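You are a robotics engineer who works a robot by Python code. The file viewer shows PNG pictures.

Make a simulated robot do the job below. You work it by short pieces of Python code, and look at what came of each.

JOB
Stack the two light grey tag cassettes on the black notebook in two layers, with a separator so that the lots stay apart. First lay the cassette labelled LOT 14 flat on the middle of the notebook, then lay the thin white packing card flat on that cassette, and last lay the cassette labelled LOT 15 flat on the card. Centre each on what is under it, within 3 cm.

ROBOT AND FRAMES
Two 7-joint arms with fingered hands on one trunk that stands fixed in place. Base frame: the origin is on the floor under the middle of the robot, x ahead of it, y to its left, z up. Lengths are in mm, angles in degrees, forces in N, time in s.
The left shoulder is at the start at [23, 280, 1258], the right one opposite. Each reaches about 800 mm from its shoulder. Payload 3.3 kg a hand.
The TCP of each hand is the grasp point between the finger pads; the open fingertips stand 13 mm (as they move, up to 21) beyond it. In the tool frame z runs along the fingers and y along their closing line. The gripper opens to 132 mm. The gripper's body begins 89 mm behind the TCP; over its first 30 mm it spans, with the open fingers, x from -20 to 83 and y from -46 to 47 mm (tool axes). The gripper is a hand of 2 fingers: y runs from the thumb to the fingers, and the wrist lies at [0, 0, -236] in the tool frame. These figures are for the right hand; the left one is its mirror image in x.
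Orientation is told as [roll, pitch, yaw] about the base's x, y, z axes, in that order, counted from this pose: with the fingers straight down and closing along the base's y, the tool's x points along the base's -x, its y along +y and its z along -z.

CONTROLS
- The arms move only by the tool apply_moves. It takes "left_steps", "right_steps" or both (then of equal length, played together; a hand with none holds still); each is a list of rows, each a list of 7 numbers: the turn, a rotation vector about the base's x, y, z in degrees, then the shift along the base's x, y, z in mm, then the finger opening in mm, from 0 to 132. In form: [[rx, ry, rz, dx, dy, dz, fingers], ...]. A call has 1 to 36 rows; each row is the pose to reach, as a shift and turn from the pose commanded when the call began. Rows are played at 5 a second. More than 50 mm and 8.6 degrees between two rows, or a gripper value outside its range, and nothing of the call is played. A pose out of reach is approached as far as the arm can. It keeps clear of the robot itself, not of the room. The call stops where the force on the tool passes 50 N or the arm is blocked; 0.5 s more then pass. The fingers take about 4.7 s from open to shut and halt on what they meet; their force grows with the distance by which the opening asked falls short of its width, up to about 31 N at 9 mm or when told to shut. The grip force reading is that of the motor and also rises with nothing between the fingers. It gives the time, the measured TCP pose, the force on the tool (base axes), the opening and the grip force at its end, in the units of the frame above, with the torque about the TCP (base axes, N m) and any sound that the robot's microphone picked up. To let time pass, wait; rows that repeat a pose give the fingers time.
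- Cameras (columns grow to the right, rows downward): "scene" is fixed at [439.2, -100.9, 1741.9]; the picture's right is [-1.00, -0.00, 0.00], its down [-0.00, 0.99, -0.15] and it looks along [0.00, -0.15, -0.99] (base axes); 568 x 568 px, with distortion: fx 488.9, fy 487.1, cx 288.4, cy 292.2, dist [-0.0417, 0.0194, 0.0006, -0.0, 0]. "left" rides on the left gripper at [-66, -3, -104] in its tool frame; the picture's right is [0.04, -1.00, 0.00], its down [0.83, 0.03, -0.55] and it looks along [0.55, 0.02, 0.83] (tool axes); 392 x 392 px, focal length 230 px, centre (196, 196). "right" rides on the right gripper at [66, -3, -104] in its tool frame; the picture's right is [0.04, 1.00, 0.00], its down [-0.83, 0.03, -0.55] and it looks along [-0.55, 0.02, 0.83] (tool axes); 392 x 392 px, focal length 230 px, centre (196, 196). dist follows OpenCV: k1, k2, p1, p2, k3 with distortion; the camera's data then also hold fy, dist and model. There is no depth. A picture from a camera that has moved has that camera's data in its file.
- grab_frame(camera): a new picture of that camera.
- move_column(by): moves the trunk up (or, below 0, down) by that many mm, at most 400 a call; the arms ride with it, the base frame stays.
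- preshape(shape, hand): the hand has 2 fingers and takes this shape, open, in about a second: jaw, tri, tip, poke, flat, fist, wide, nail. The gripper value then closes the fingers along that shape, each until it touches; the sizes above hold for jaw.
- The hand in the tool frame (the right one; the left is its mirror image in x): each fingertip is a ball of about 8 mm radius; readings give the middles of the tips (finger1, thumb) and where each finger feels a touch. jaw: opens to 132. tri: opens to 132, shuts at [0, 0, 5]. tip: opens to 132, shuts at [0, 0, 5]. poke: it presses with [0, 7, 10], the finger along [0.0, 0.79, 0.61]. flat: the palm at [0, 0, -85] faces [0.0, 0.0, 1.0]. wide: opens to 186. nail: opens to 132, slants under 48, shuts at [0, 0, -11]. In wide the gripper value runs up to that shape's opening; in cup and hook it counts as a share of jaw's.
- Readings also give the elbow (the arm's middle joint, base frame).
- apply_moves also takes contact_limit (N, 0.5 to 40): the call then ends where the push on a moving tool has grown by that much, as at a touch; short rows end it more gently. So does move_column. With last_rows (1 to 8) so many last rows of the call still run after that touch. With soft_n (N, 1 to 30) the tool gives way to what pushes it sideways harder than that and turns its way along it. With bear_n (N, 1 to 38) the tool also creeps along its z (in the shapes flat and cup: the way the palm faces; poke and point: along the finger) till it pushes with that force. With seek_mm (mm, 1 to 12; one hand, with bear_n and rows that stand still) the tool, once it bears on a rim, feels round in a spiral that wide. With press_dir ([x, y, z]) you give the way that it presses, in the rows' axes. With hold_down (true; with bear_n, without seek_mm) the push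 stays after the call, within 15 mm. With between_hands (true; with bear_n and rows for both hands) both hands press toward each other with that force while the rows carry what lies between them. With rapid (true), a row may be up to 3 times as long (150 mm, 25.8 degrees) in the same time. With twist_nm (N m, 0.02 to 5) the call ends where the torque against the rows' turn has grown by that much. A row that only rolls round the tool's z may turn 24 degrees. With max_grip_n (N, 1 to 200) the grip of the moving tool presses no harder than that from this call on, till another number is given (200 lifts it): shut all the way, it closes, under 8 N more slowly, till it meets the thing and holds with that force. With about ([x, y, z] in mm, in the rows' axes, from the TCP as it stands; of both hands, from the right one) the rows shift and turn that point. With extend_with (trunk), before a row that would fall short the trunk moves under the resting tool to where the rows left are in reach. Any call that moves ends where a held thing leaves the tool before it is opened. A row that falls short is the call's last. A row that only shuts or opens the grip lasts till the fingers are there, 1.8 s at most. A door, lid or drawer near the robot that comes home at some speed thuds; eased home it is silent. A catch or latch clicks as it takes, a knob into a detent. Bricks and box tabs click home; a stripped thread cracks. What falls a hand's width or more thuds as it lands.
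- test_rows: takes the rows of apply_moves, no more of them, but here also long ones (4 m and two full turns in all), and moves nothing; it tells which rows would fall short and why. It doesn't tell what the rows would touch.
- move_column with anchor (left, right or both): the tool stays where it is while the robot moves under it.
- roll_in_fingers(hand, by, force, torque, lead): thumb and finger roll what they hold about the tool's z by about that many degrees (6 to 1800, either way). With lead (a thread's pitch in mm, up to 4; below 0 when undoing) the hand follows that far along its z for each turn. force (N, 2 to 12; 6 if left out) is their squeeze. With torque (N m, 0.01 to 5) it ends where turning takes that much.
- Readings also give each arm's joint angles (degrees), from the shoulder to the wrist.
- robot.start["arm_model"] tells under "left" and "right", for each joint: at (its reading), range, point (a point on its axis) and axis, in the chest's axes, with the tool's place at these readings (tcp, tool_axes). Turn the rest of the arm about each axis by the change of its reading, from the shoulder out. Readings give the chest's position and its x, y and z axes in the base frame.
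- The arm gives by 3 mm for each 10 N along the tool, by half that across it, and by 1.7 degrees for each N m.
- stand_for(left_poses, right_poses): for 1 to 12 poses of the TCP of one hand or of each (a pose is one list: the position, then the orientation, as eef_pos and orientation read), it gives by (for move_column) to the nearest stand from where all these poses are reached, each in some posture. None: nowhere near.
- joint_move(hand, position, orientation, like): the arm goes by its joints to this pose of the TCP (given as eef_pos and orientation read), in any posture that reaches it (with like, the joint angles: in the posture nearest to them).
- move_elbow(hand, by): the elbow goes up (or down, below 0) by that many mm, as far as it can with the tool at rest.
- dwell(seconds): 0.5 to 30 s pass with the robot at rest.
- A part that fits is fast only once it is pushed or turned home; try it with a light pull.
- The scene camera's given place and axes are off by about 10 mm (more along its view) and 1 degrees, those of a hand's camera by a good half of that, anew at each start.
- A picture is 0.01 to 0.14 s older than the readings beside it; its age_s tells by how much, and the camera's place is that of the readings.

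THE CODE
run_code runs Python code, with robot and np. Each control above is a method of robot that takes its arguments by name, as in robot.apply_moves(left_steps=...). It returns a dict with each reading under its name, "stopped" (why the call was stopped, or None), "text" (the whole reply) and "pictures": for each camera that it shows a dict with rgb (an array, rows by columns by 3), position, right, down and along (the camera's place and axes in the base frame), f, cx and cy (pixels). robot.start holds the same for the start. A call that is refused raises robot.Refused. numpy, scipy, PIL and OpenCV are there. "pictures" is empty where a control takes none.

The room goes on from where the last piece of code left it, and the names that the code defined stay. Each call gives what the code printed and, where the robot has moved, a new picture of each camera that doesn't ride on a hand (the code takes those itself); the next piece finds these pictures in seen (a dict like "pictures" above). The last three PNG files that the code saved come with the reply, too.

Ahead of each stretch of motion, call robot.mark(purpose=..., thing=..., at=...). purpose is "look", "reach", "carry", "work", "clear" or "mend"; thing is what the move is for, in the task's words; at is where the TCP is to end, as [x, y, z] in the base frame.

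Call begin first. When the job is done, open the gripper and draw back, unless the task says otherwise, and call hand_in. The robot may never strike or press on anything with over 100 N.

Request:
begin()

```text
The code runs in /workdir/runs/start0.
time: 0.0
left_eef_pos: [281.9, -34.6, 1059.5]
left_orientation: [0.1, 0.0, 0.1]
left_wrist_force: [0.2, -0.2, 0.2]
left_moment: [-0.04, 0.04, 0.03]
left_width: 131.8
left_gripper_force: 0.0
left_shape: jaw
left_fingertips: [[-0.1, 74.4, 5.6], [0.4, -75.2, 5.2]]
left_joint angles: [115.0, -15.6, -89.9, 88.8, -83.7, 23.4, -74.4]
left_elbow: [273.1, 175.8, 1369.4]
right_eef_pos: [286.9, -371.2, 1141.5]
right_orientation: [0.2, -0.1, -0.2]
right_wrist_force: [0.6, -0.1, 0.3]
right_moment: [-0.01, 0.01, -0.02]
right_width: 132.0
right_gripper_force: 0.0
right_shape: jaw
right_fingertips: [[0.6, 73.3, 4.8], [0.2, -74.2, 5.0]]
right_joint angles: [-10.4, 136.8, 28.6, 125.2, -67.1, 42.1, 61.1]
right_elbow: [92.5, -469.9, 1472.4]
trunk travel left (down, up): [-539.0, 222.0]
chest position: [6.9, -2.3, 1256.4]
chest axes: [[0.9999, -0.0002, -0.0151], [0.0002, 1.0, 0.0021], [0.0151, -0.0021, 0.9999]]
at 0 s; pictures: scene
```

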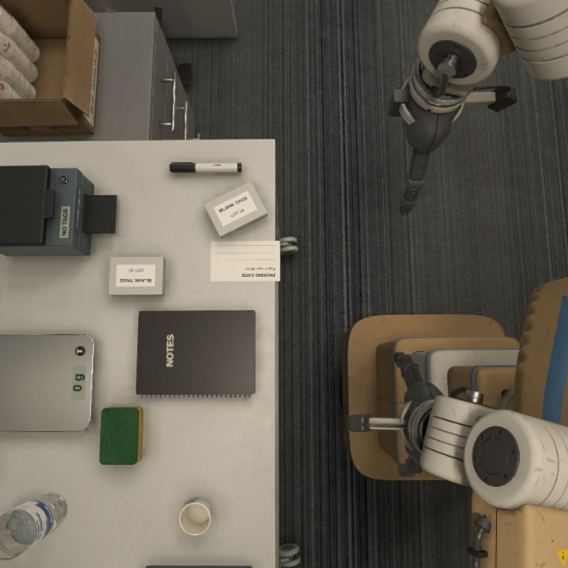

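```python
from PIL import Image
import cv2, json
print(robot.start.keys())
print(robot.start['arm_model'])
p=robot.start['pictures']['scene']
print({k:v for k,v in p.items() if k!='rgb'})
im=Image.fromarray(p['rgb'])
im.crop((90,140,320,420)).resize((1150,1400),Image.LANCZOS).save('a.png')
for c in ['left','right']:
    r=robot.grab_frame(camera=c)
    q=r['pictures'][c]
    print({k:v for k,v in q.items() if k!='rgb'})
    Image.fromarray(q['rgb']).resize((784,784),Image.LANCZOS).save(c+'.png')
```

```text
dict_keys(['stopped', 'text', 'time', 'left_eef_pos', 'left_orientation', 'left_wrist_force', 'left_moment', 'left_width', 'left_gripper_force', 'left_shape', 'left_fingertips', 'left_joint angles', 'left_elbow', 'right_eef_pos', 'right_orientation', 'right_wrist_force', 'right_moment', 'right_width', 'right_gripper_force', 'right_shape', 'right_fingertips', 'right_joint angles', 'right_elbow', 'trunk travel left (down, up)', 'chest position', 'chest axes', 'pictures', 'arm_model'])
{'left': {'at': [115.0, -15.56, -89.9, 88.77, -83.72, 23.4, -74.36], 'range': [[-66.0, 170.0], [-23.0, 147.0], [-147.0, 147.0], [2.0, 144.0], [-84.0, 84.0], [-115.0, 115.0], [-172.0, 172.0]], 'point': [[16.4, 216.7, 0.5], [16.4, 282.8, 0.3], [92.6, 259.4, 36.2], [263.4, 177.7, 116.7], [243.7, -21.2, 108.2], [271.9, -29.0, 43.7], [272.8, -29.1, -11.3]], 'axis': [[0.0, -1.0, 0.0021], [-0.4252, 0.0019, 0.9051], [-0.8719, 0.2674, -0.4102], [0.4248, -0.0036, -0.9053], [-0.877, 0.2466, -0.4125], [0.2699, 0.9629, 0.002], [-0.0166, 0.0026, 0.9999]], 'slides': [False, False, False, False, False, False, False], 'tcp': [275.8, -29.6, -192.6], 'tool_axes': [[-0.9999, 0.0002, -0.0166], [0.0003, 1.0, -0.0025], [0.0166, -0.0026, -0.9999]]}, 'right': {'at': [-10.44, 136.8, 28.59, 125.17, -67.07, 42.07, 61.11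], 'range': [[-66.0, 170.0], [-23.0, 147.0], [-147.0, 147.0], [2.0, 144.0], [-84.0, 84.0], [-115.0, 115.0], [-172.0, 172.0]], 'point': [[16.4, -211.6, 1.4], [16.4, -277.6, 1.5], [27.7, -337.3, 64.3], [80.4, -466.7, 215.4], [232.9, -342.4, 179.5], [275.3, -365.5, 127.7], [276.3, -365.6, 72.7]], 'axis': [[0.0, -1.0, 0.0021], [-0.984, 0.0004, 0.1784], [0.13, -0.6831, 0.7186], [-0.3635, 0.6415, 0.6756], [0.6376, -0.3573, 0.6824], [0.4838, 0.8751, 0.0062], [0.0177, -0.0028, -0.9998]], 'slides': [False, False, False, False, False, False, False], 'tcp': [279.5, -366.1, -108.6], 'tool_axes': [[-0.9998, 0.0009, -0.0177], [0.0009, 1.0, -0.0027], [0.0177, -0.0028, -0.9998]]}}
{'position': array([ 439.2, -100.9, 1741.9]), 'right': array([-1.    , -0.0024,  0.    ]), 'down': array([-0.0024,  0.9889, -0.1487]), 'along': array([ 4.000e-04, -1.487e-01, -9.889e-01]), 'f': 488.9, 'cx': 288.4, 'cy': 292.2, 'fy': 487.1, 'dist': array([-0.0417,  0.0194,  0.0006, -0.    ,  0.    ]), 'model': 'radial', 'age_s': 0.106}
{'position': array([ 348.3,  -36.6, 1162.4]), 'right': array([-0.0427, -0.999 , -0.0023]), 'down': array([-0.8317,  0.0343,  0.5541]), 'along': array([-0.5535,  0.0255, -0.8325]), 'f': 230.0, 'cx': 196.0, 'cy': 196.0, 'age_s': 0.105}
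{'position': array([ 220.6, -374.3, 1246.5]), 'right': array([-4.060e-02,  9.992e-01,  3.000e-04]), 'down': array([0.8325, 0.0336, 0.553 ]), 'along': array([ 0.5526,  0.0226, -0.8331]), 'f': 230.0, 'cx': 196.0, 'cy': 196.0, 'age_s': 0.1}
at 0 s; pictures: a.png, left.png, right.png
```

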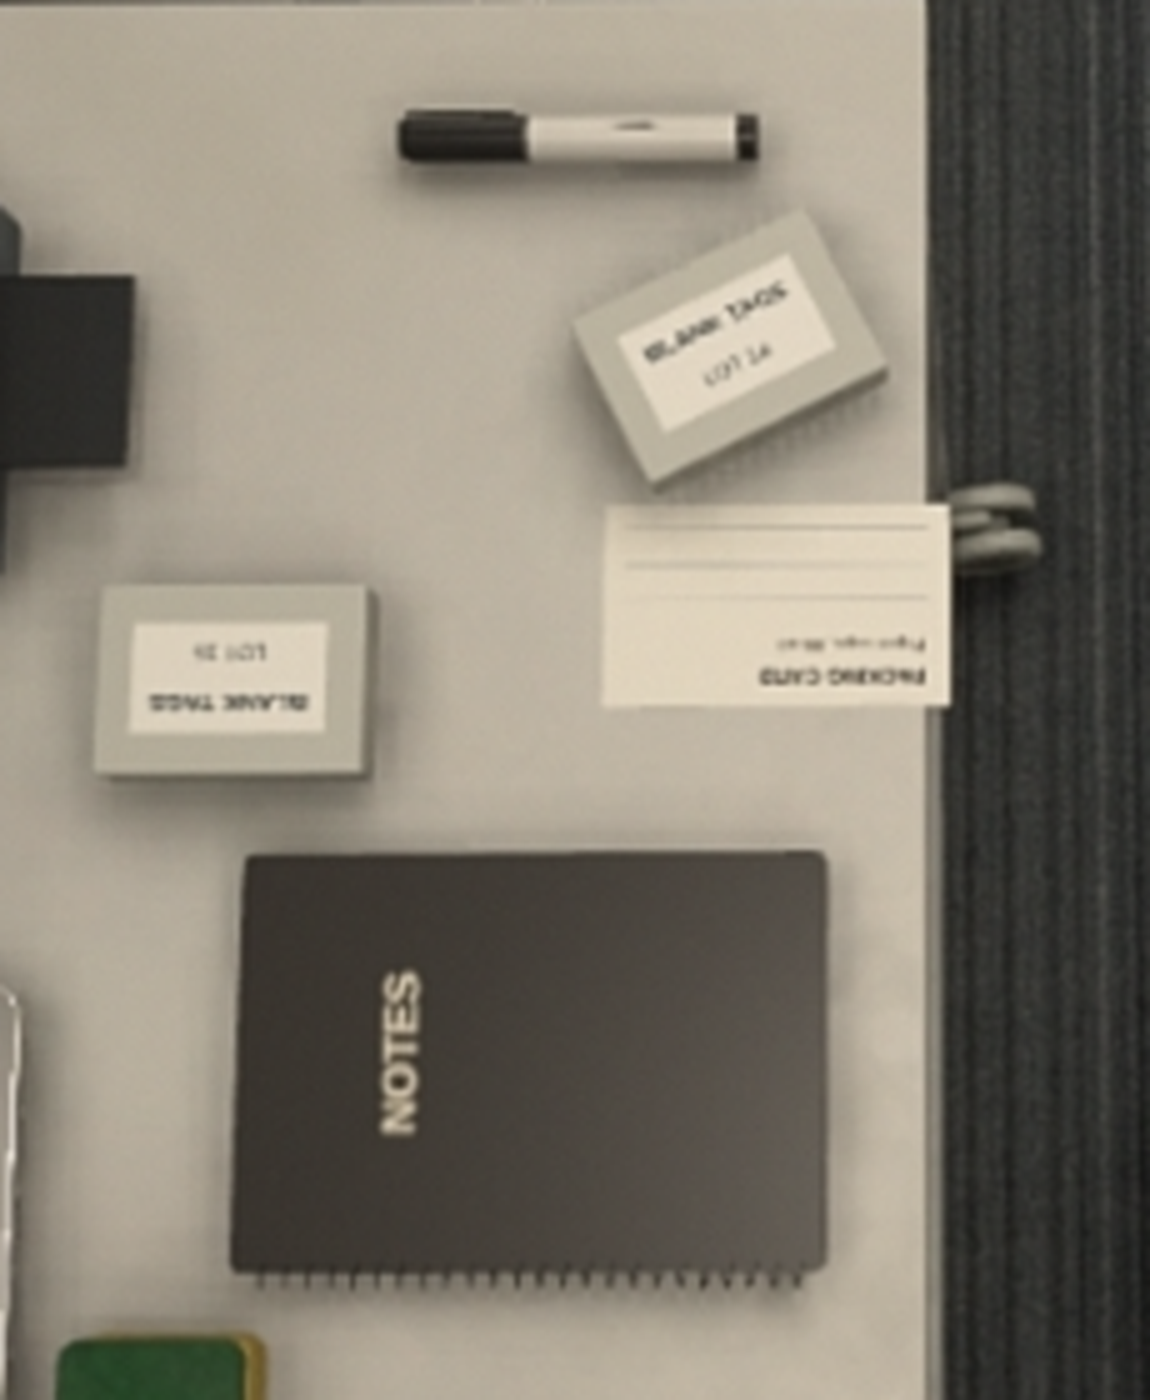

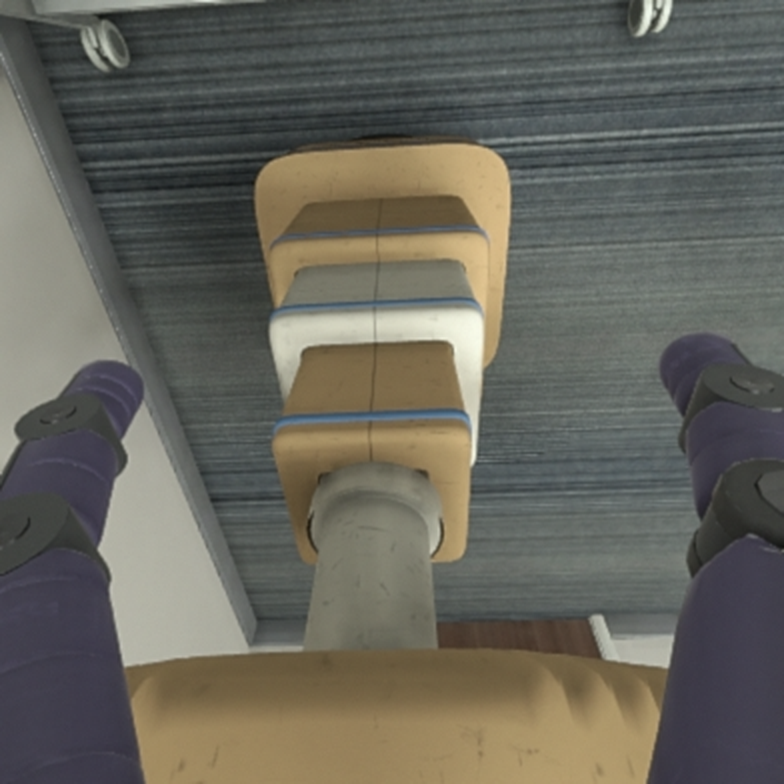

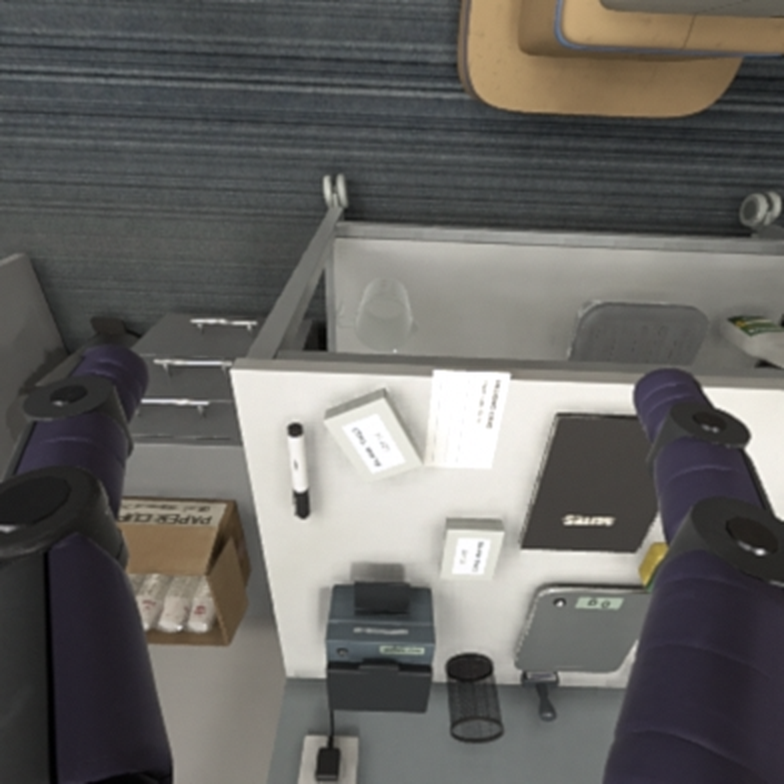

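```python
from scipy.spatial.transform import Rotation as Rot
def ray(p,u,v):
    if 'dist' in p:
        K=np.array([[p['f'],0,p['cx']],[0,p['fy'],p['cy']],[0,0,1.]])
        x,y=cv2.undistortPoints(np.array([[[u,v]]],float),K,np.array(p['dist'])).ravel()
    else:
        x=(u-p['cx'])/p['f']; y=(v-p['cy'])/p['f']
    d=np.array(p['along'])+x*np.array(p['right'])+y*np.array(p['down'])
    return np.array(p['position'],float),d/np.linalg.norm(d)
def atz(p,u,v,z):
    o,d=ray(p,u,v); return o+d*(z-o[2])/d[2]
def tri(*obs):
    A=np.zeros((3,3));b=np.zeros(3);rs=[]
    for p,u,v in obs:
        o,d=ray(p,u,v);M=np.eye(3)-np.outer(d,d);A+=M;b+=M@o;rs.append((o,M))
    X=np.linalg.solve(A,b)
    return X,[float(np.linalg.norm(M@(X-o))) for o,M in rs]
def proj(p,X):
    d=np.array(X,float)-p['position']
    c=np.array([d@p['right'],d@p['down'],d@p['along']])
    if 'dist' in p:
        K=np.array([[p['f'],0,p['cx']],[0,p['fy'],p['cy']],[0,0,1.]])
        return cv2.projectPoints(c[None],np.zeros(3),np.zeros(3),K,np.array(p['dist']))[0].ravel()
    return np.array([p['cx']+p['f']*c[0]/c[2],p['cy']+p['f']*c[1]/c[2]])
def avg(cam,n=6):
    qs=[robot.grab_frame(camera=cam)['pictures'][cam] for i in range(n)]
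    q=dict(qs[-1]); q['rgb']=np.mean([x['rgb'].astype(float) for x in qs],0).round().astype(np.uint8)
    return q
def crop(p,box,s,name):
    im=Image.fromarray(p['rgb']).crop(box)
    im.resize((im.width*s,im.height*s),Image.BICUBIC).save(name)
S0=avg('scene');R0=avg('right')
crop(S0,(190,150,300,300),8,'a.png')
crop(R0,(105,165,275,305),7,'b.png')
crop(S0,(95,240,265,410),7,'c.png')
np.set_printoptions(precision=1,suppress=True)
print(robot.grab_frame(camera='scene')['text'])
```

```text
taken
at 0 s; pictures: a.png, b.png, c.png
```

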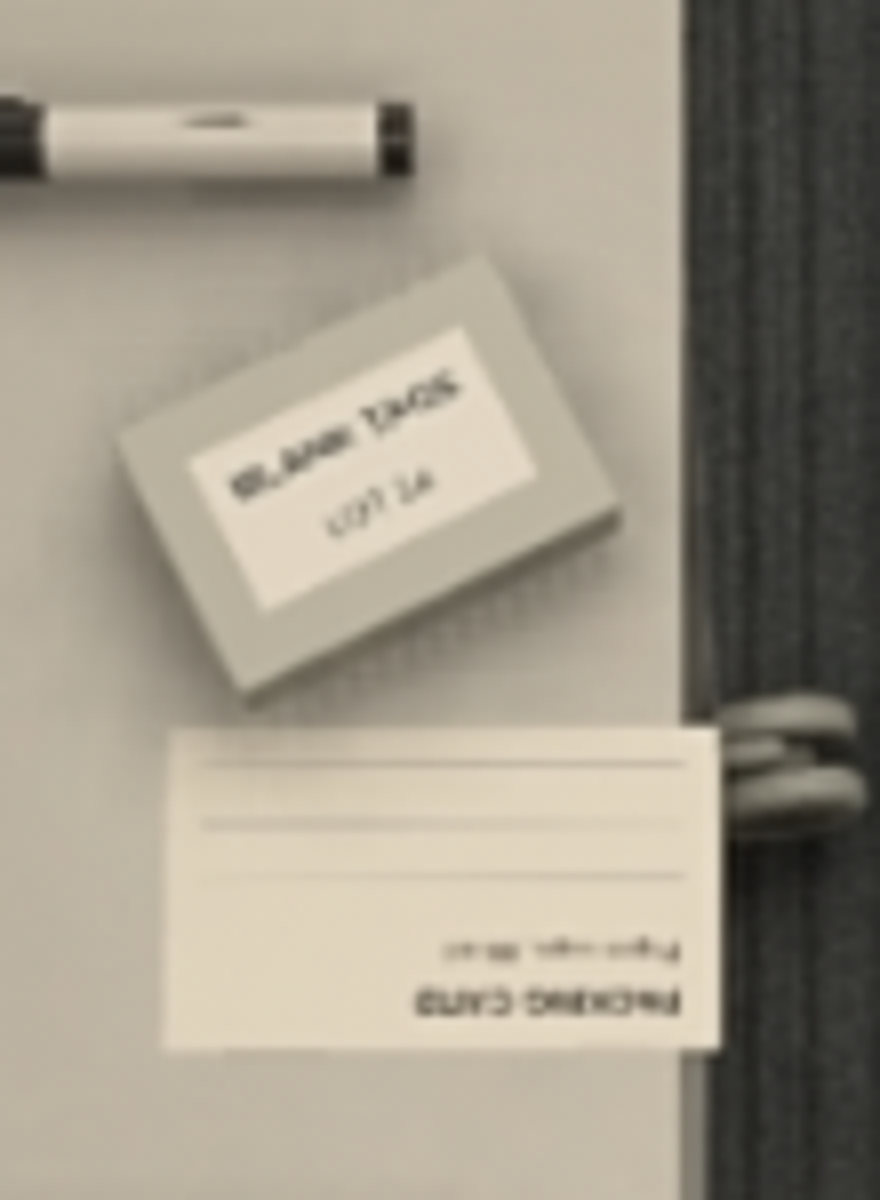

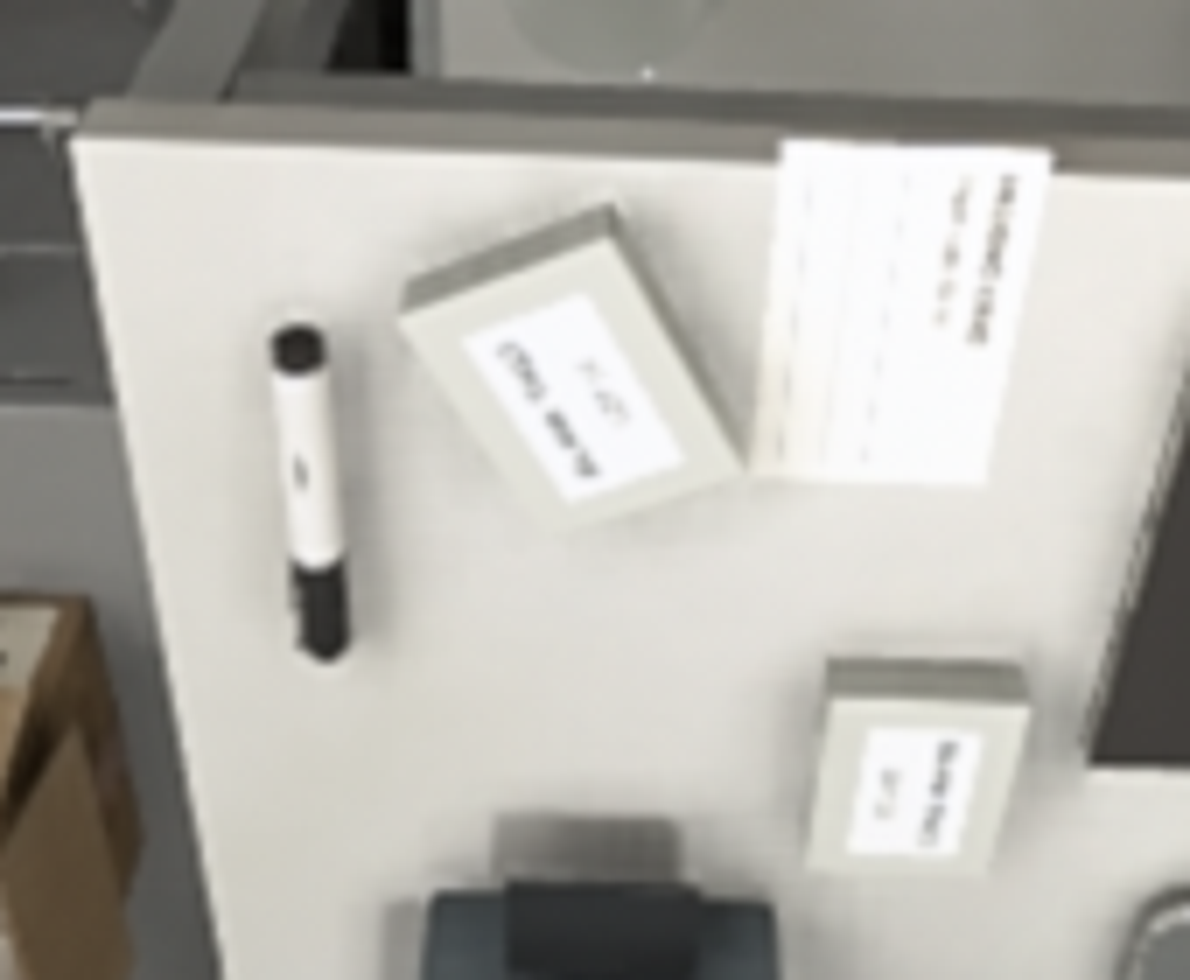

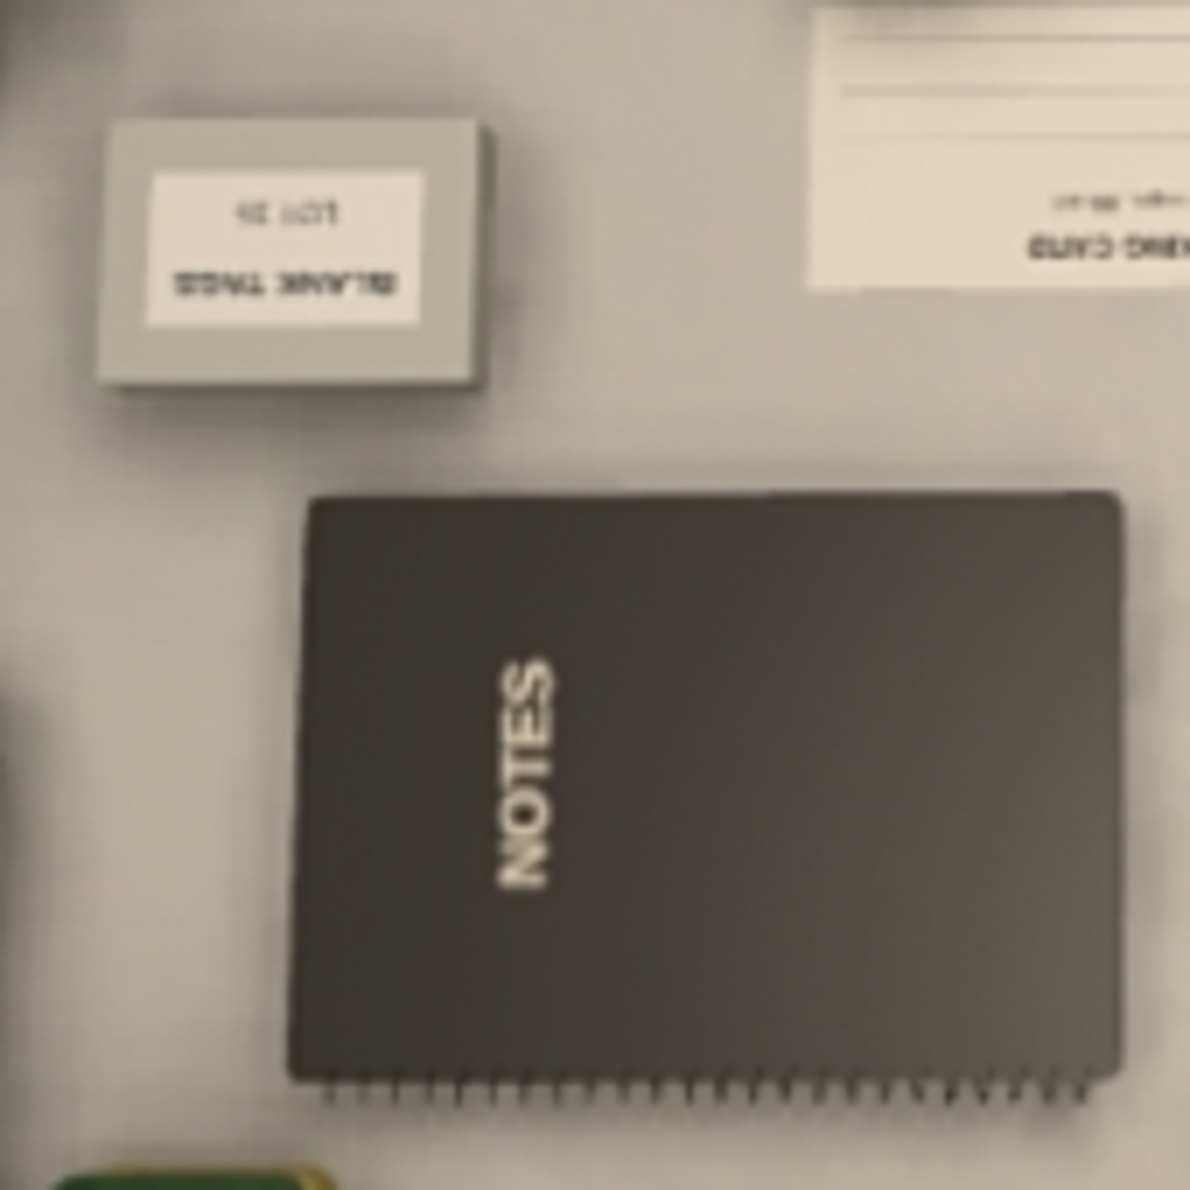

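```python
A=lambda x,y:(S0,190+x/8,150+y/8)
B=lambda x,y:(R0,105+x/7,165+y/7)
C=lambda x,y:(S0,95+x/7,240+y/7)
pts={'card_nr':(A(720,728),B(781,141)),'card_nl':(A(721,1050),B(1053,151)),'card_fl':(A(162,1051),B(985,485)),'card_fr':(A(170,730),B(750,476)),
'tabcorner':((S0,275,139.5),B(71,140)),
'14a':(A(485,252),B(399,319)),'14b':(A(621,503),B(609,237)),'14c':(A(244,692),B(745,466)),'14d':(A(114,437),B(557,537)),
'14la':(A(461,325),B(462,338)),'14lb':(A(539,473),B(585,293)),'14lc':(A(265,612),B(685,459)),'14ld':(A(187,462),B(570,503)),
'15a':(C(478,119),B(829,699)),'15b':(C(472,381),B(1030,705)),'15c':(C(97,383),B(990,875)),'15d':(C(109,120),B(806,869)),
'15la':(C(426,171),B(866,727)),'15lb':(C(419,326),B(982,731)),'15lc':(C(146,326),B(956,858)),'15ld':(C(154,172),B(846,854)),
'nb_fr':(C(309,497),B(1088,765)),'nb_nr':(C(1122,491),(R0,557/2,414/2)),'nb_fl':(C(287,1083),(R0,637/2,553/2))}
for k,v in pts.items():
    print(k,*tri(*v))
```

```text
card_nr [ 453.4 -327.2  858.1] [3.6058175563268042, 3.605817556326745]
card_nl [ 452.4 -250.9  860.6] [3.664730863062587, 3.664730863062513]
card_fl [ 580.5 -249.8  859.2] [4.267171601016783, 4.267171601016775]
card_fr [ 581.5 -326.2  856.8] [4.089663253033074, 4.089663253033109]
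tabcorner [ 465.6 -531.4  850.1] [4.557678999759059, 4.557678999759191]
14a [ 508.9 -436.1  873.6] [4.632999940473587, 4.632999940473538]
14b [ 476.3 -375.3  875.6] [4.137889215809344, 4.137889215809343]
14c [ 561.9 -330.6  873.9] [4.338398930195915, 4.33839893019578]
14d [ 593.1 -389.5  876.1] [5.378562531857341, 5.378562531857428]
14la [ 514.  -417.7  875.3] [4.616661168060448, 4.6166611680602845]
14lb [ 495.1 -381.8  876.8] [4.365386105868322, 4.365386105868334]
14lc [ 557.6 -349.2  876. ] [3.9534886613181275, 3.9534886613181466]
14ld [ 576.4 -384.4  877. ] [4.0991020924994475, 4.099102092499289]
15a [ 665.3 -292.5  876.1] [3.1612390965635395, 3.161239096563553]
15b [ 663.2 -223.5  878.2] [3.1963107582376638, 3.1963107582375168]
15c [ 759.6 -222.2  878.5] [3.686462286261952, 3.686462286261901]
15d [ 761.4 -291.6  876.6] [3.703477473958245, 3.7034774739583667]
15la [ 677.9 -278.4  877.4] [3.2123399714047096, 3.212339971404736]
15lb [ 677.6 -237.7  878. ] [3.1555320970465233, 3.1555320970465606]
15lc [ 747.4 -237.   880. ] [3.4609447364188637, 3.4609447364188406]
15ld [ 748.2 -277.7  878.7] [3.284850049802512, 3.284850049802463]
nb_fr [ 705.8 -193.7  869.7] [4.034297831923856, 4.0342978319238]
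nb_nr [ 496.4 -196.6  866. ] [4.128067261456585, 4.128067261456476]
nb_fl [703.3 -46.1 873.5] [3.64539955361777, 3.645399553617647]
at 0 s; pictures: none, as the robot has not moved
```

```python
R_0=np.diag([-1.,1,-1])
def Rm(o): return Rot.from_euler('xyz',o,degrees=True).as_matrix()@R_0
def eul(R): return Rot.from_matrix(R@R_0.T).as_euler('xyz',degrees=True)
poses={'p14':[535,-383,872,0,0,28],'nb':[600,-121,882,0,0,0],'p15':[712,-257,872,0,0,0],'p15t':[712,-257,872,0,-20,0],'p15t35':[712,-257,872,0,-35,0],'nbt':[600,-121,882,0,-20,0],'nbt35':[600,-121,882,0,-35,0],'slide':[540,-289,870,0,0,0]}
for s in (1,-1):
    z=np.array([1.,0,0]);y=np.array([0,0,s*1.]);R=np.c_[np.cross(y,z),y,z]
    poses['pinch%d'%s]=[435,-289,858,*eul(R)]
    poses['lay%d'%s]=[545,-121,900,*eul(R)]
for k,v in poses.items():
    r=robot.stand_for(right_poses=[[float(x) for x in v]])
    r2=robot.stand_for(left_poses=[[float(x) for x in v]])
    print(k,np.array(v),'R:',r['text'],'| L:',r2['text'])
```

```text
p14 [ 535 -383  872    0    0   28] R: by: -200.0 | L: by: None
nb [ 600 -121  882    0    0    0] R: by: None | L: by: None
p15 [ 712 -257  872    0    0    0] R: by: None | L: by: None
p15t [ 712 -257  872    0  -20    0] R: by: None | L: by: None
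p15t35 [ 712 -257  872    0  -35    0] R: by: None | L: by: None
nbt [ 600 -121  882    0  -20    0] R: by: -200.0 | L: by: None
nbt35 [ 600 -121  882    0  -35    0] R: by: -200.0 | L: by: None
slide [ 540 -289  870    0    0    0] R: by: -200.0 | L: by: None
pinch1 [ 435. -289.  858.   90.    0.  -90.] R: by: 0.0 | L: by: None
lay1 [ 545. -121.  900.   90.    0.  -90.] R: by: -100.0 | L: by: None
pinch-1 [ 435. -289.  858.  -90.    0.   90.] R: by: 0.0 | L: by: None
lay-1 [ 545. -121.  900.  -90.    0.   90.] R: by: -100.0 | L: by: None
at 0 s; pictures: scene
```

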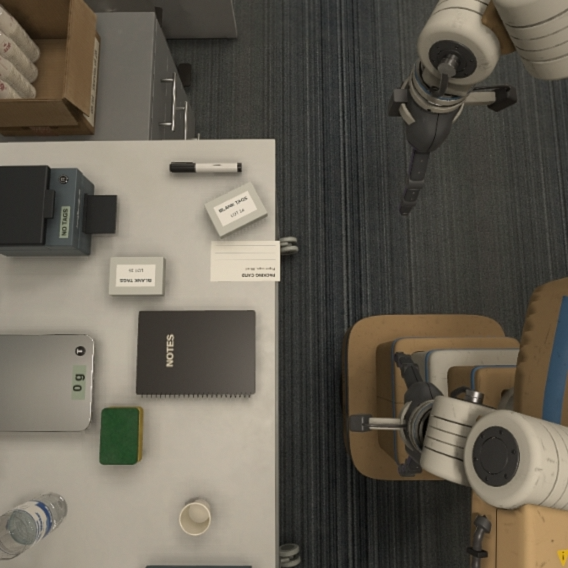

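```python
for t in (-40,-45,-50,-55,-60,-65):
  for x in (700,712):
    print(t,x,robot.stand_for(right_poses=[[x,-257,872,0,t,0]])['text'])
from scipy.optimize import least_squares
AM=robot.start['arm_model']
chest=[np.array(robot.start['chest position']),np.array(robot.start['chest axes']).T]
def fk(q,hand='right',ch=None):
    ch=ch or chest
    m=AM[hand];R=np.eye(3);t=np.zeros(3);P=[]
    for i in range(7):
        p=np.array(m['point'][i]);a=np.array(m['axis'][i]);a=a/np.linalg.norm(a)
        P.append(ch[0]+ch[1]@(R@p+t))
        Ri=Rot.from_rotvec(a*np.radians(q[i]-m['at'][i])).as_matrix()
        t=R@(p-Ri@p)+t;R=R@Ri
    return ch[0]+ch[1]@(R@np.array(m['tcp'])+t),ch[1]@R@np.array(m['tool_axes']).T,np.array(P)
print(fk(robot.start['right_joint angles']))
q=[0,0,0,2,0,0,0];print(fk(q))
```

```text
-40 700 by: -300.0
-40 712 by: -300.0
-45 700 by: -300.0
-45 712 by: -300.0
-50 700 by: -300.0
-50 712 by: -300.0
-55 700 by: -300.0
-55 712 by: -300.0
-60 700 by: -300.0
-60 712 by: -300.0
-65 700 by: -300.0
-65 712 by: -300.0
(array([ 284.4, -368.2, 1142.9]), array([[-1.,  0.,  0.],
       [ 0.,  1., -0.],
       [-0., -0., -1.]]), array([[  23.3, -213.9, 1257.1],
       [  23.3, -279.9, 1257.1],
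       [  35.5, -339.7, 1319.6],
       [  90.3, -469.5, 1469.6],
       [ 242.2, -345.1, 1431.7],
       [ 283.9, -368.1, 1379.3],
       [ 284. , -368.1, 1324.3]]))
(array([  31.2, -279.8,  459.9]), array([[ 0.,  1.,  0.],
       [ 1., -0.,  0.],
       [ 0.,  0., -1.]]), array([[  23.3, -213.9, 1257.1],
       [  23.3, -279.9, 1257.1],
       [  22.1, -279.9, 1169.7],
       [  48. , -279.8,  965.5],
       [  24.2, -279.8,  767. ],
       [  25.9, -279.8,  696.2],
       [  27.1, -279.8,  641.2]]))
at 0 s; pictures: scene
```

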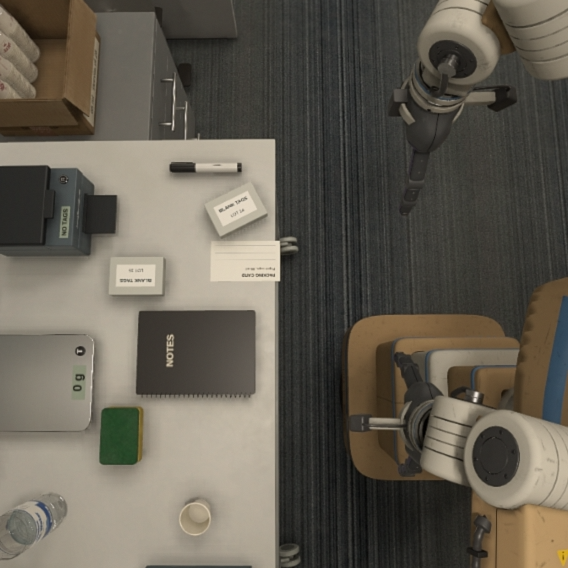

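```python
def tool_ray(u,v):
    d=np.array([-0.5526,0.0226,0.833])+(u-196)/230*np.array([0.04,0.999,0])+(v-196)/230*np.array([-0.8325,0.0336,-0.553])
    return np.array([66,-3,-104.]),d
for n,(u,v,x) in {'tip':(667,402,0),'dip':(708,421,10),'pip':(748,535,11),'ttip':(112,378,0),'tdip':(67,394,10),'tpip':(22,501,11)}.items():
    o,d=tool_ray(u/2,v/2);print(n,o+d*(x-o[0])/d[0])
def Rt(tilt,yaw): return Rm([0,-tilt,yaw])
def Rp(s,yaw,tilt=0):
    z=np.array([1.,0,0]);y=np.array([0,0,s*1.]);R=np.c_[np.cross(y,z),y,z]
    return Rot.from_euler('y',tilt,degrees=True).as_matrix()@Rot.from_euler('z',yaw,degrees=True).as_matrix()@R
def rel(p0,R0_,p,R,w):
    return [*map(float,np.degrees(Rot.from_matrix(R@R0_.T).as_rotvec())),*map(float,np.array(p)-p0),float(w)]
p0=np.array(robot.start['right_eef_pos']);Rs=Rm(robot.start['right_orientation'])
def seq(s,yaw):
    return [([500,-400,950],Rt(28,28)),([533,-384,872],Rt(28,28)),([533,-384,930],Rt(28,28)),([598,-121,930],Rt(28,0)),([598,-121,882],Rt(28,0)),([580,-121,940],Rt(28,0)),
    ([545,-289,900],Rt(35,0)),([545,-289,868],Rt(35,0)),([515,-289,868],Rt(35,0)),([490,-289,920],Rt(40,0)),([390,-305,900],Rp(s,yaw,15)),([395,-305,858],Rp(s,yaw)),([432,-289,858],Rp(s,yaw)),([432,-289,930],Rp(s,yaw)),
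    ([540,-121,940],Rp(s,yaw,15)),([540,-121,890],Rp(s,yaw,25)),([490,-140,900],Rp(s,yaw,25)),([520,-220,980],Rp(s,yaw,35)),([680,-257,940],Rt(42,0)),([709,-257,872],Rt(42,0)),([700,-257,940],Rt(42,0)),([597,-121,940],Rt(42,0)),([597,-121,902],Rt(42,0)),([520,-160,1000],Rt(42,0))]
for by in (-120,-200):
  for s in (1,-1):
    for yaw in (0,25):
        rows=[rel(p0,Rs,np.array(p)-[0,0,by],R,60) for p,R in seq(s,yaw)]
        try: print(by,s,yaw,robot.test_rows(right_steps=rows)['text'])
        except robot.Refused as e: print(e)
```

```text
tip [ 0.  71.9 -4.9]
dip [ 10.   65.9 -26.6]
pip [ 11.   53.8 -57.4]
ttip [  0.  -73.2  -2.3]
tdip [ 10.  -68.4 -24.4]
tpip [ 11.  -57.4 -54.6]
-120 1 0 right hand would fall short: row 4, 5, 6, 7, 11, 12, 13, 14, 15, 16, 17, 18, 19, 20, 21, 22, 23, 24 (row 4: joint 1, 2 at its end (1 is at the shoulder); short by 146.0 mm and 15.0 degrees; another posture of the arm reaches the last pose; with extend_with the robot looks for a place from which the rows are in reach)
right fingertips at the last pose, as now bent (base frame): [[522.0, -84.0, 1117.0], [522.0, -232.0, 1118.0]]
-120 1 25 right hand would fall short: row 4, 5, 6, 7, 11, 12, 13, 14, 15, 16, 17, 18, 19, 20, 21, 22, 23, 24 (row 4: joint 1, 2 at its end (1 is at the shoulder); short by 146.0 mm and 15.0 degrees; another posture of the arm reaches the last pose; with extend_with the robot looks for a place from which the rows are in reach)
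right fingertips at the last pose, as now bent (base frame): [[522.0, -84.0, 1117.0], [522.0, -232.0, 1118.0]]
-120 -1 0 right hand would fall short: row 4, 5, 6, 7, 11, 12, 13, 14, 15, 16, 17, 18, 19, 20, 21, 22, 23, 24 (row 4: joint 1, 2 at its end (1 is at the shoulder); short by 146.0 mm and 15.0 degrees; another posture of the arm reaches the last pose; with extend_with the robot looks for a place from which the rows are in reach)
right fingertips at the last pose, as now bent (base frame): [[522.0, -84.0, 1117.0], [522.0, -232.0, 1118.0]]
-120 -1 25 right hand would fall short: row 4, 5, 6, 7, 11, 12, 13, 14, 15, 16, 17, 19, 20, 21, 22, 23, 24 (row 4: joint 1, 2 at its end (1 is at the shoulder); short by 146.0 mm and 15.0 degrees; another posture of the arm reaches the last pose; with extend_with the robot looks for a place from which the rows are in reach)
right fingertips at the last pose, as now bent (base frame): [[522.0, -84.0, 1117.0], [522.0, -232.0, 1118.0]]
-200 1 0 right hand would fall short: row 4, 5, 6, 7, 11, 12, 13, 14, 15, 16, 17, 18, 19, 20, 21, 22, 23, 24 (row 4: joint 1, 2 at its end (1 is at the shoulder); short by 152.0 mm and 16.0 degrees; another posture of the arm reaches the last pose; with extend_with the robot looks for a place from which the rows are in reach)
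right fingertips at the last pose, as now bent (base frame): [[522.0, -84.0, 1197.0], [522.0, -232.0, 1198.0]]
-200 1 25 right hand would fall short: row 4, 5, 6, 7, 11 (row 4: joint 1, 2 at its end (1 is at the shoulder); short by 152.0 mm and 16.0 degrees; another posture of the arm reaches the last pose; with extend_with the robot looks for a place from which the rows are in reach)
right fingertips at the last pose, as now bent (base frame): [[522.0, -84.0, 1197.0], [522.0, -232.0, 1198.0]]
-200 -1 0 right hand would fall short: row 4, 5, 6, 7, 11, 12, 13, 14, 15, 16, 17, 18, 19, 20, 21, 22, 23, 24 (row 4: joint 1, 2 at its end (1 is at the shoulder); short by 152.0 mm and 16.0 degrees; another posture of the arm reaches the last pose; with extend_with the robot looks for a place from which the rows are in reach)
right fingertips at the last pose, as now bent (base frame): [[522.0, -84.0, 1197.0], [522.0, -232.0, 1198.0]]
-200 -1 25 right hand would fall short: row 4, 5, 6, 7, 11, 12, 13, 14, 15, 19, 20, 21, 22, 23, 24 (row 4: joint 1, 2 at its end (1 is at the shoulder); short by 152.0 mm and 16.0 degrees; another posture of the arm reaches the last pose; with extend_with the robot looks for a place from which the rows are in reach)
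right fingertips at the last pose, as now bent (base frame): [[522.0, -84.0, 1197.0], [522.0, -232.0, 1198.0]]
at 0 s; pictures: scene
```

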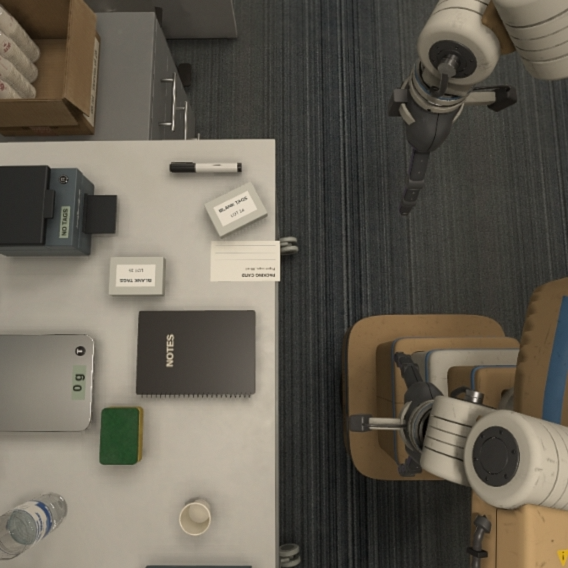

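```python
LIM=np.array(AM['right']['range'])
def ik(p,R,q0,by=0,wmid=0.02,wc=0.02,hand='right'):
    ch=[chest[0]+[0,0,by],chest[1]]
    mid=LIM.mean(1);half=(LIM[:,1]-LIM[:,0])/2
    def f(q):
        pp,RR,_=fk(q,hand,ch)
        return np.r_[pp-p,200*Rot.from_matrix(RR@R.T).as_rotvec(),wmid*100*((q-mid)/half)**3,wc*(q-q0)*0.5]
    s=least_squares(f,np.clip(q0,LIM[:,0]+1,LIM[:,1]-1),bounds=(LIM[:,0],LIM[:,1]))
    return s.x,np.linalg.norm(s.fun[:6]),fk(s.x,hand,ch)[2]
for by,s,yaw in ((-150,1,0),(-150,1,25),(-150,-1,25)):
    print(by,s,yaw)
    q=np.array([60,40,-60,70,0,30,0.])
    for p,R in seq(s,yaw):
        q,e,P=ik(np.array(p,float),R,q,by)
        print(p,q.round(),round(e,1),'elbow',P[3].round(),'wr',P[5].round())
```

```text
-109.   87.  -69.   14.    4.] 0.0 elbow [ 178. -516. 1186.] wr [ 402. -452. 1159.]
[533, -384, 872] [ 104.   55. -104.   81.  -60.    8.    2.] 0.0 elbow [ 210. -502. 1144.] wr [ 435. -436. 1081.]
[533, -384, 930] [ 115.   53. -109.   80.  -65.   14.    3.] 0.0 elbow [ 207. -495. 1180.] wr [ 435. -436. 1139.]
[598, -121, 930] [ 112.   -1. -114.   54.  -67.    8.   58.] 0.0 elbow [ 299. -250. 1202.] wr [ 487. -121. 1139.]
[598, -121, 882] [ 105.    1. -111.   56.  -65.    0.   58.] 0.0 elbow [ 308. -257. 1171.] wr [ 487. -121. 1091.]
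[580, -121, 940] [ 116.    2. -115.   64.  -66.    8.   65.] 0.0 elbow [ 293. -263. 1220.] wr [ 469. -121. 1149.]
[545, -289, 900] [ 111.   40. -110.  100.  -62.  -16.   58.] 0.0 elbow [ 251. -447. 1183.] wr [ 409. -289. 1094.]
[545, -289, 868] [ 104.   41. -107.   99.  -61.  -21.   56.] 0.0 elbow [ 256. -451. 1155.] wr [ 409. -289. 1062.]
[515, -289, 868] [ 107.   44. -109.  109.  -63.  -23.   62.] 0.0 elbow [ 246. -462. 1162.] wr [ 379. -289. 1062.]
[490, -289, 920] [ 119.   46. -113.  121.  -66.  -23.   72.] 0.0 elbow [ 224. -472. 1200.] wr [ 338. -289. 1101.]
[390, -305, 900] [-27.  13.   3. 144.   0. -38.  13.] 20.7 elbow [ -82. -348.  843.] wr [ 169. -311.  935.]
[395, -305, 858] [-29.  27. -19. 131.  30.  -9.   9.] 0.0 elbow [ -85. -405.  865.] wr [ 159. -305.  858.]
[432, -289, 858] [-17.  30. -29. 126.  38. -13.   9.] 0.0 elbow [ -33. -412.  852.] wr [ 196. -289.  858.]
[432, -289, 930] [-14.  29. -26. 140.  37. -29.   2.] 0.0 elbow [ -18. -412.  849.] wr [ 196. -289.  930.]
[540, -121, 940] [ 23. -10. -43. 112.  68. -48. -39.] 0.1 elbow [ 151. -209.  853.] wr [ 312. -121. 1001.]
[540, -121, 890] [ 25. -11. -42. 107.  73. -55. -40.] 0.1 elbow [ 157. -207.  857.] wr [ 326. -121.  990.]
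[490, -140, 900] [ 14. -22. -35. 122.  78. -49. -66.] 0.1 elbow [ 105. -157.  854.] wr [ 276. -140. 1000.]
[520, -220, 980] [ 31. -23. -12. 122.  84. -65. -87.] 50.3 elbow [ 181. -161.  892.] wr [ 319. -221. 1051.]
[680, -257, 940] [ 60.  -2.  -4.  66.   8. -84. -94.] 0.0 elbow [ 288. -268.  982.] wr [ 522. -257. 1116.]
[709, -257, 872] [ 62.   5. -11.  48. -19. -65. -63.] 0.0 elbow [ 292. -298.  993.] wr [ 551. -257. 1048.]
[700, -257, 940] [ 71.   8. -12.  49. -42. -71. -43.] 0.0 elbow [ 305. -313. 1034.] wr [ 542. -257. 1116.]
[597, -121, 940] [ 52.  -6. -22.  87. -12. -98. -55.] 0.0 elbow [ 265. -240.  948.] wr [ 439. -121. 1116.]
[597, -121, 902] [ 48.  -3. -27.  87.  -6. -93. -57.] 0.0 elbow [ 254. -251.  930.] wr [ 439. -121. 1078.]
[520, -160, 1000] [  48.   -2.  -22.  112.    0. -115.  -68.] 14.1 elbow [ 256. -258.  931.] wr [ 361. -164. 1162.]
-150 1 25
[500, -400, 950] [ 121.   59. -109.   87.  -69.   14.    4.] 0.0 elbow [ 178. -516. 1186.] wr [ 402. -452. 1159.]
[533, -384, 872] [ 104.   55. -104.   81.  -60.    8.    2.] 0.0 elbow [ 210. -502. 1144.] wr [ 435. -436. 1081.]
[533, -384, 930] [ 115.   53. -109.   80.  -65.   14.    3.] 0.0 elbow [ 207. -495. 1180.] wr [ 435. -436. 1139.]
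[598, -121, 930] [ 112.   -1. -114.   54.  -67.    8.   58.] 0.0 elbow [ 299. -250. 1202.] wr [ 487. -121. 1139.]
[598, -121, 882] [ 105.    1. -111.   56.  -65.    0.   58.] 0.0 elbow [ 308. -257. 1171.] wr [ 487. -121. 1091.]
[580, -121, 940] [ 116.    2. -115.   64.  -66.    8.   65.] 0.0 elbow [ 293. -263. 1220.] wr [ 469. -121. 1149.]
[545, -289, 900] [ 111.   40. -110.  100.  -62.  -16.   58.] 0.0 elbow [ 251. -447. 1183.] wr [ 409. -289. 1094.]
[545, -289, 868] [ 104.   41. -107.   99.  -61.  -21.   56.] 0.0 elbow [ 256. -451. 1155.] wr [ 409. -289. 1062.]
[515, -289, 868] [ 107.   44. -109.  109.  -63.  -23.   62.] 0.0 elbow [ 246. -462. 1162.] wr [ 379. -289. 1062.]
[490, -289, 920] [ 119.   46. -113.  121.  -66.  -23.   72.] 0.0 elbow [ 224. -472. 1200.] wr [ 338. -289. 1101.]
[390, -305, 900] [ 43.  91. -96. 138.  36. -13.  62.] 0.0 elbow [  35. -572. 1089.] wr [ 183. -405.  955.]
[395, -305, 858] [  6.  74. -71. 121.  52.   5.  47.] 0.0 elbow [  42. -553. 1003.] wr [ 181. -405.  858.]
[432, -289, 858] [  5.  68. -60. 118.  42.   1.  47.] 0.0 elbow [  48. -541.  977.] wr [ 218. -389.  858.]
[432, -289, 930] [  6.  78. -54. 131.  39.  -8.  50.] 0.0 elbow [  48. -559. 1024.] wr [ 218. -389.  930.]
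[540, -121, 940] [ 42.  39. -53. 119.  -6. -47.  66.] 0.0 elbow [ 195. -445.  937.] wr [ 333. -221.  995.]
[540, -121, 890] [ 40.  36. -48. 114. -23. -47.  78.] 0.0 elbow [ 196. -435.  929.] wr [ 346. -221.  980.]
[490, -140, 900] [ 34.  42. -43. 127. -27. -51.  83.] 0.0 elbow [ 166. -461.  927.] wr [ 296. -240.  990.]
[520, -220, 980] [ 77.  59. -61. 120. -54. -23. 125.] 0.0 elbow [ 195. -516. 1080.] wr [ 345. -320. 1103.]
[680, -257, 940] [101.  21. -95.  54. -59. -14.  31.] 0.0 elbow [ 302. -356. 1154.] wr [ 522. -257. 1116.]
[709, -257, 872] [ 88.  13. -83.  33. -50. -19.  10.] 0.0 elbow [ 313. -320. 1098.] wr [ 551. -257. 1048.]
[700, -257, 940] [ 95.  15. -80.  38. -60. -20.  14.] 0.0 elbow [ 310. -329. 1135.] wr [ 542. -257. 1116.]
[597, -121, 940] [ 110.    9. -106.   78.  -66.  -18.   69.] 0.0 elbow [ 301. -297. 1196.] wr [ 439. -121. 1116.]
[597, -121, 902] [ 105.    9. -107.   78.  -64.  -22.   68.] 0.0 elbow [ 308. -298. 1172.] wr [ 439. -121. 1078.]
[520, -160, 1000] [ 131.   17. -115.  106.  -66.   -9.   88.] 0.0 elbow [ 250. -340. 1282.] wr [ 362. -160. 1176.]
-150 -1 25
[500, -400, 950] [ 121.   59. -109.   87.  -69.   14.    4.] 0.0 elbow [ 178. -516. 1186.] wr [ 402. -452. 1159.]
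[533, -384, 872] [ 104.   55. -104.   81.  -60.    8.    2.] 0.0 elbow [ 210. -502. 1144.] wr [ 435. -436. 1081.]
[533, -384, 930] [ 115.   53. -109.   80.  -65.   14.    3.] 0.0 elbow [ 207. -495. 1180.] wr [ 435. -436. 1139.]
[598, -121, 930] [ 112.   -1. -114.   54.  -67.    8.   58.] 0.0 elbow [ 299. -250. 1202.] wr [ 487. -121. 1139.]
[598, -121, 882] [ 105.    1. -111.   56.  -65.    0.   58.] 0.0 elbow [ 308. -257. 1171.] wr [ 487. -121. 1091.]
[580, -121, 940] [ 116.    2. -115.   64.  -66.    8.   65.] 0.0 elbow [ 293. -263. 1220.] wr [ 469. -121. 1149.]
[545, -289, 900] [ 111.   40. -110.  100.  -62.  -16.   58.] 0.0 elbow [ 251. -447. 1183.] wr [ 409. -289. 1094.]
[545, -289, 868] [ 104.   41. -107.   99.  -61.  -21.   56.] 0.0 elbow [ 256. -451. 1155.] wr [ 409. -289. 1062.]
[515, -289, 868] [ 107.   44. -109.  109.  -63.  -23.   62.] 0.0 elbow [ 246. -462. 1162.] wr [ 379. -289. 1062.]
[490, -289, 920] [ 119.   46. -113.  121.  -66.  -23.   72.] 0.0 elbow [ 224. -472. 1200.] wr [ 338. -289. 1101.]
[390, -305, 900] [  99.   38. -147.  144.  -84. -115.   34.] 48.4 elbow [ 264. -446. 1117.] wr [ 181. -339.  945.]
[395, -305, 858] [  96.   36. -147.  141.  -84. -115.   30.] 70.6 elbow [ 268. -440. 1107.] wr [ 184. -337.  933.]
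[432, -289, 858] [  95.   30. -147.  132.  -84. -115.   35.] 59.9 elbow [ 285. -411. 1101.] wr [ 214. -323.  914.]
[432, -289, 930] [ 106.   35. -147.  143.  -84. -115.   32.] 44.7 elbow [ 268. -435. 1149.] wr [ 206. -334.  965.]
[540, -121, 940] [ 111.   -7. -147.  119.  -84.  -86.   61.] 39.8 elbow [ 301. -230. 1185.] wr [ 295. -193.  969.]
[540, -121, 890] [ 77.  44. -99. 114.  -3. -45. -80.] 0.0 elbow [ 245. -462. 1048.] wr [ 346. -221.  980.]
[490, -140, 900] [ 61.  52. -80. 127.  -8. -50. -88.] 0.0 elbow [ 201. -491. 1010.] wr [ 296. -240.  990.]
[520, -220, 980] [ 87.  61. -75. 120. -48. -22. -53.] 0.0 elbow [ 190. -520. 1104.] wr [ 345. -320. 1103.]
[680, -257, 940] [ 95.  21. -80.  51. -63. -23.  22.] 0.0 elbow [ 304. -357. 1134.] wr [ 522. -257. 1116.]
[709, -257, 872] [ 85.  14. -71.  33. -50. -26.   2.] 0.0 elbow [ 312. -322. 1088.] wr [ 551. -257. 1048.]
[700, -257, 940] [ 90.  15. -60.  37. -61. -34.   1.] 0.0 elbow [ 311. -331. 1116.] wr [ 542. -257. 1116.]
[597, -121, 940] [ 109.    9. -104.   78.  -67.  -19.   68.] 0.0 elbow [ 303. -298. 1193.] wr [ 439. -121. 1116.]
[597, -121, 902] [ 105.    9. -107.   78.  -64.  -22.   68.] 0.0 elbow [ 308. -299. 1172.] wr [ 439. -121. 1078.]
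[520, -160, 1000] [ 131.   17. -115.  106.  -66.   -9.   88.] 0.0 elbow [ 250. -340. 1282.] wr [ 362. -160. 1176.]
at 0 s; pictures: none, as the robot has not moved
```

```python
q0=np.array(robot.start['right_joint angles'])
pre14=np.array([533,-384,872.])-100*Rt(28,28)[:,2]
q1,e,P=ik(pre14,Rt(28,28),np.array([105,55,-95,85,-62,10,3.]),-150)
print(pre14,q1,e,eul(Rt(28,28)))
ch=[chest[0]+[0,0,-150],chest[1]]
for a in np.linspace(0,1,9):
    p,R,P=fk(q0+(q1-q0)*a,'right',ch);print(p,eul(R),P[3])
```

```text
[ 491.5 -406.   960.3] [ 124.5   60.1 -111.8   88.6  -69.6   15.8    4.2] 0.018404752324487187 [ -0. -28.  28.]
[ 284.4 -368.2  992.9] [-0.1 -0.1 -0. ] [  90.3 -469.5 1319.6]
[ 297.6 -423.7 1006.5] [ 8.3 -9.  -9.7] [  32.8 -508.6 1289.3]
[ 306.1 -460.5  997.1] [ 18.3 -14.3 -16.6] [  -1.6 -539.5 1239.8]
[ 322.9 -471.3  971.7] [ 27.5 -17.2 -19.5] [  -7.1 -560.4 1184.5]
[ 351.8 -456.8  943.7] [ 33.7 -19.5 -17.4] [  14.9 -570.7 1138. ]
[ 388.1 -426.5  924.3] [ 35.  -22.6 -10.7] [  56.3 -570.6 1112.2]
[ 425.  -396.6  918.1] [ 30.1 -26.4   0.1] [ 104.6 -560.9 1113.6]
[ 459.7 -385.2  927.8] [ 18.  -29.   13.9] [ 146.  -543.2 1142.2]
[ 491.6 -406.   960.3] [  0. -28.  28.] [ 168.8 -519.3 1191.8]
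at 0 s; pictures: none, as the robot has not moved
```

```python
L=lambda a:[float(x) for x in a]
def show(r,h='right'):
    print('t',r['time'],'stopped:',r['stopped'])
    for k in ('eef_pos','orientation','wrist_force','moment','width','gripper_force','fingertips','joint angles','elbow'): print(' ',k,r.get(h+'_'+k))
    print(' ',{k:v for k,v in r.items() if k not in robot.start})
robot.mark(purpose='reach',thing='cassette labelled LOT 14',at=[533,-384,872])
r=robot.joint_move(hand='right',position=L(pre14+[0,0,150]),orientation=[0,-28,28],like=L(q1))
show(r)
R1=avg('right')
if r['stopped'] is None:
    r=robot.move_column(by=-150);print(r['text'])
    R2=avg('right')
    crop(R2,(0,0,392,392),3,'b.png')
crop(R1,(0,0,392,392),3,'a.png')
```

```text
t 4.0 stopped: None
  eef_pos [492.7, -408.3, 1108.9]
  orientation [0.1, -28.1, 27.9]
  wrist_force [-0.4, 0.2, 1.3]
  moment [0.01, 0.04, 0.01]
  width 132.0
  gripper_force 0.1
  fingertips [[0.6, 73.3, 4.8], [0.2, -74.2, 5.0]]
  joint angles [121.8, 61.0, -106.8, 89.1, -72.1, 14.1, 3.8]
  elbow [167.2, -525.4, 1336.9]
  {}
time: 6.5
left_eef_pos: [282.1, -33.6, 907.9]
left_orientation: [0.1, 0.0, 0.1]
left_wrist_force: [0.4, -0.1, -0.2]
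left_moment: [0.0, 0.02, 0.01]
left_width: 131.8
left_gripper_force: 0.0
left_shape: jaw
left_fingertips: [[-0.1, 74.4, 5.6], [0.4, -75.2, 5.2]]
left_joint angles: [117.3, -15.6, -88.8, 91.1, -84.0, 22.9, -71.9]
left_elbow: [277.8, 174.1, 1219.2]
right_eef_pos: [494.4, -407.0, 959.0]
right_orientation: [0.1, -28.2, 27.9]
right_wrist_force: [-1.1, -0.3, 0.5]
right_moment: [0.0, -0.02, 0.0]
right_width: 132.0
right_gripper_force: 0.2
right_shape: jaw
right_fingertips: [[0.6, 73.3, 4.8], [0.2, -74.2, 5.0]]
right_joint angles: [109.3, 62.8, -82.2, 89.2, -83.7, 7.2, 1.1]
right_elbow: [183.9, -525.2, 1154.6]
trunk travel left (down, up): [-389.0, 372.0]
chest position: [15.0, -3.6, 1108.5]
chest axes: [[0.9982, 0.0002, -0.06], [0.0, 1.0, 0.0024], [0.06, -0.0024, 0.9982]]
at 6 s; pictures: scene, b.png, a.png
```

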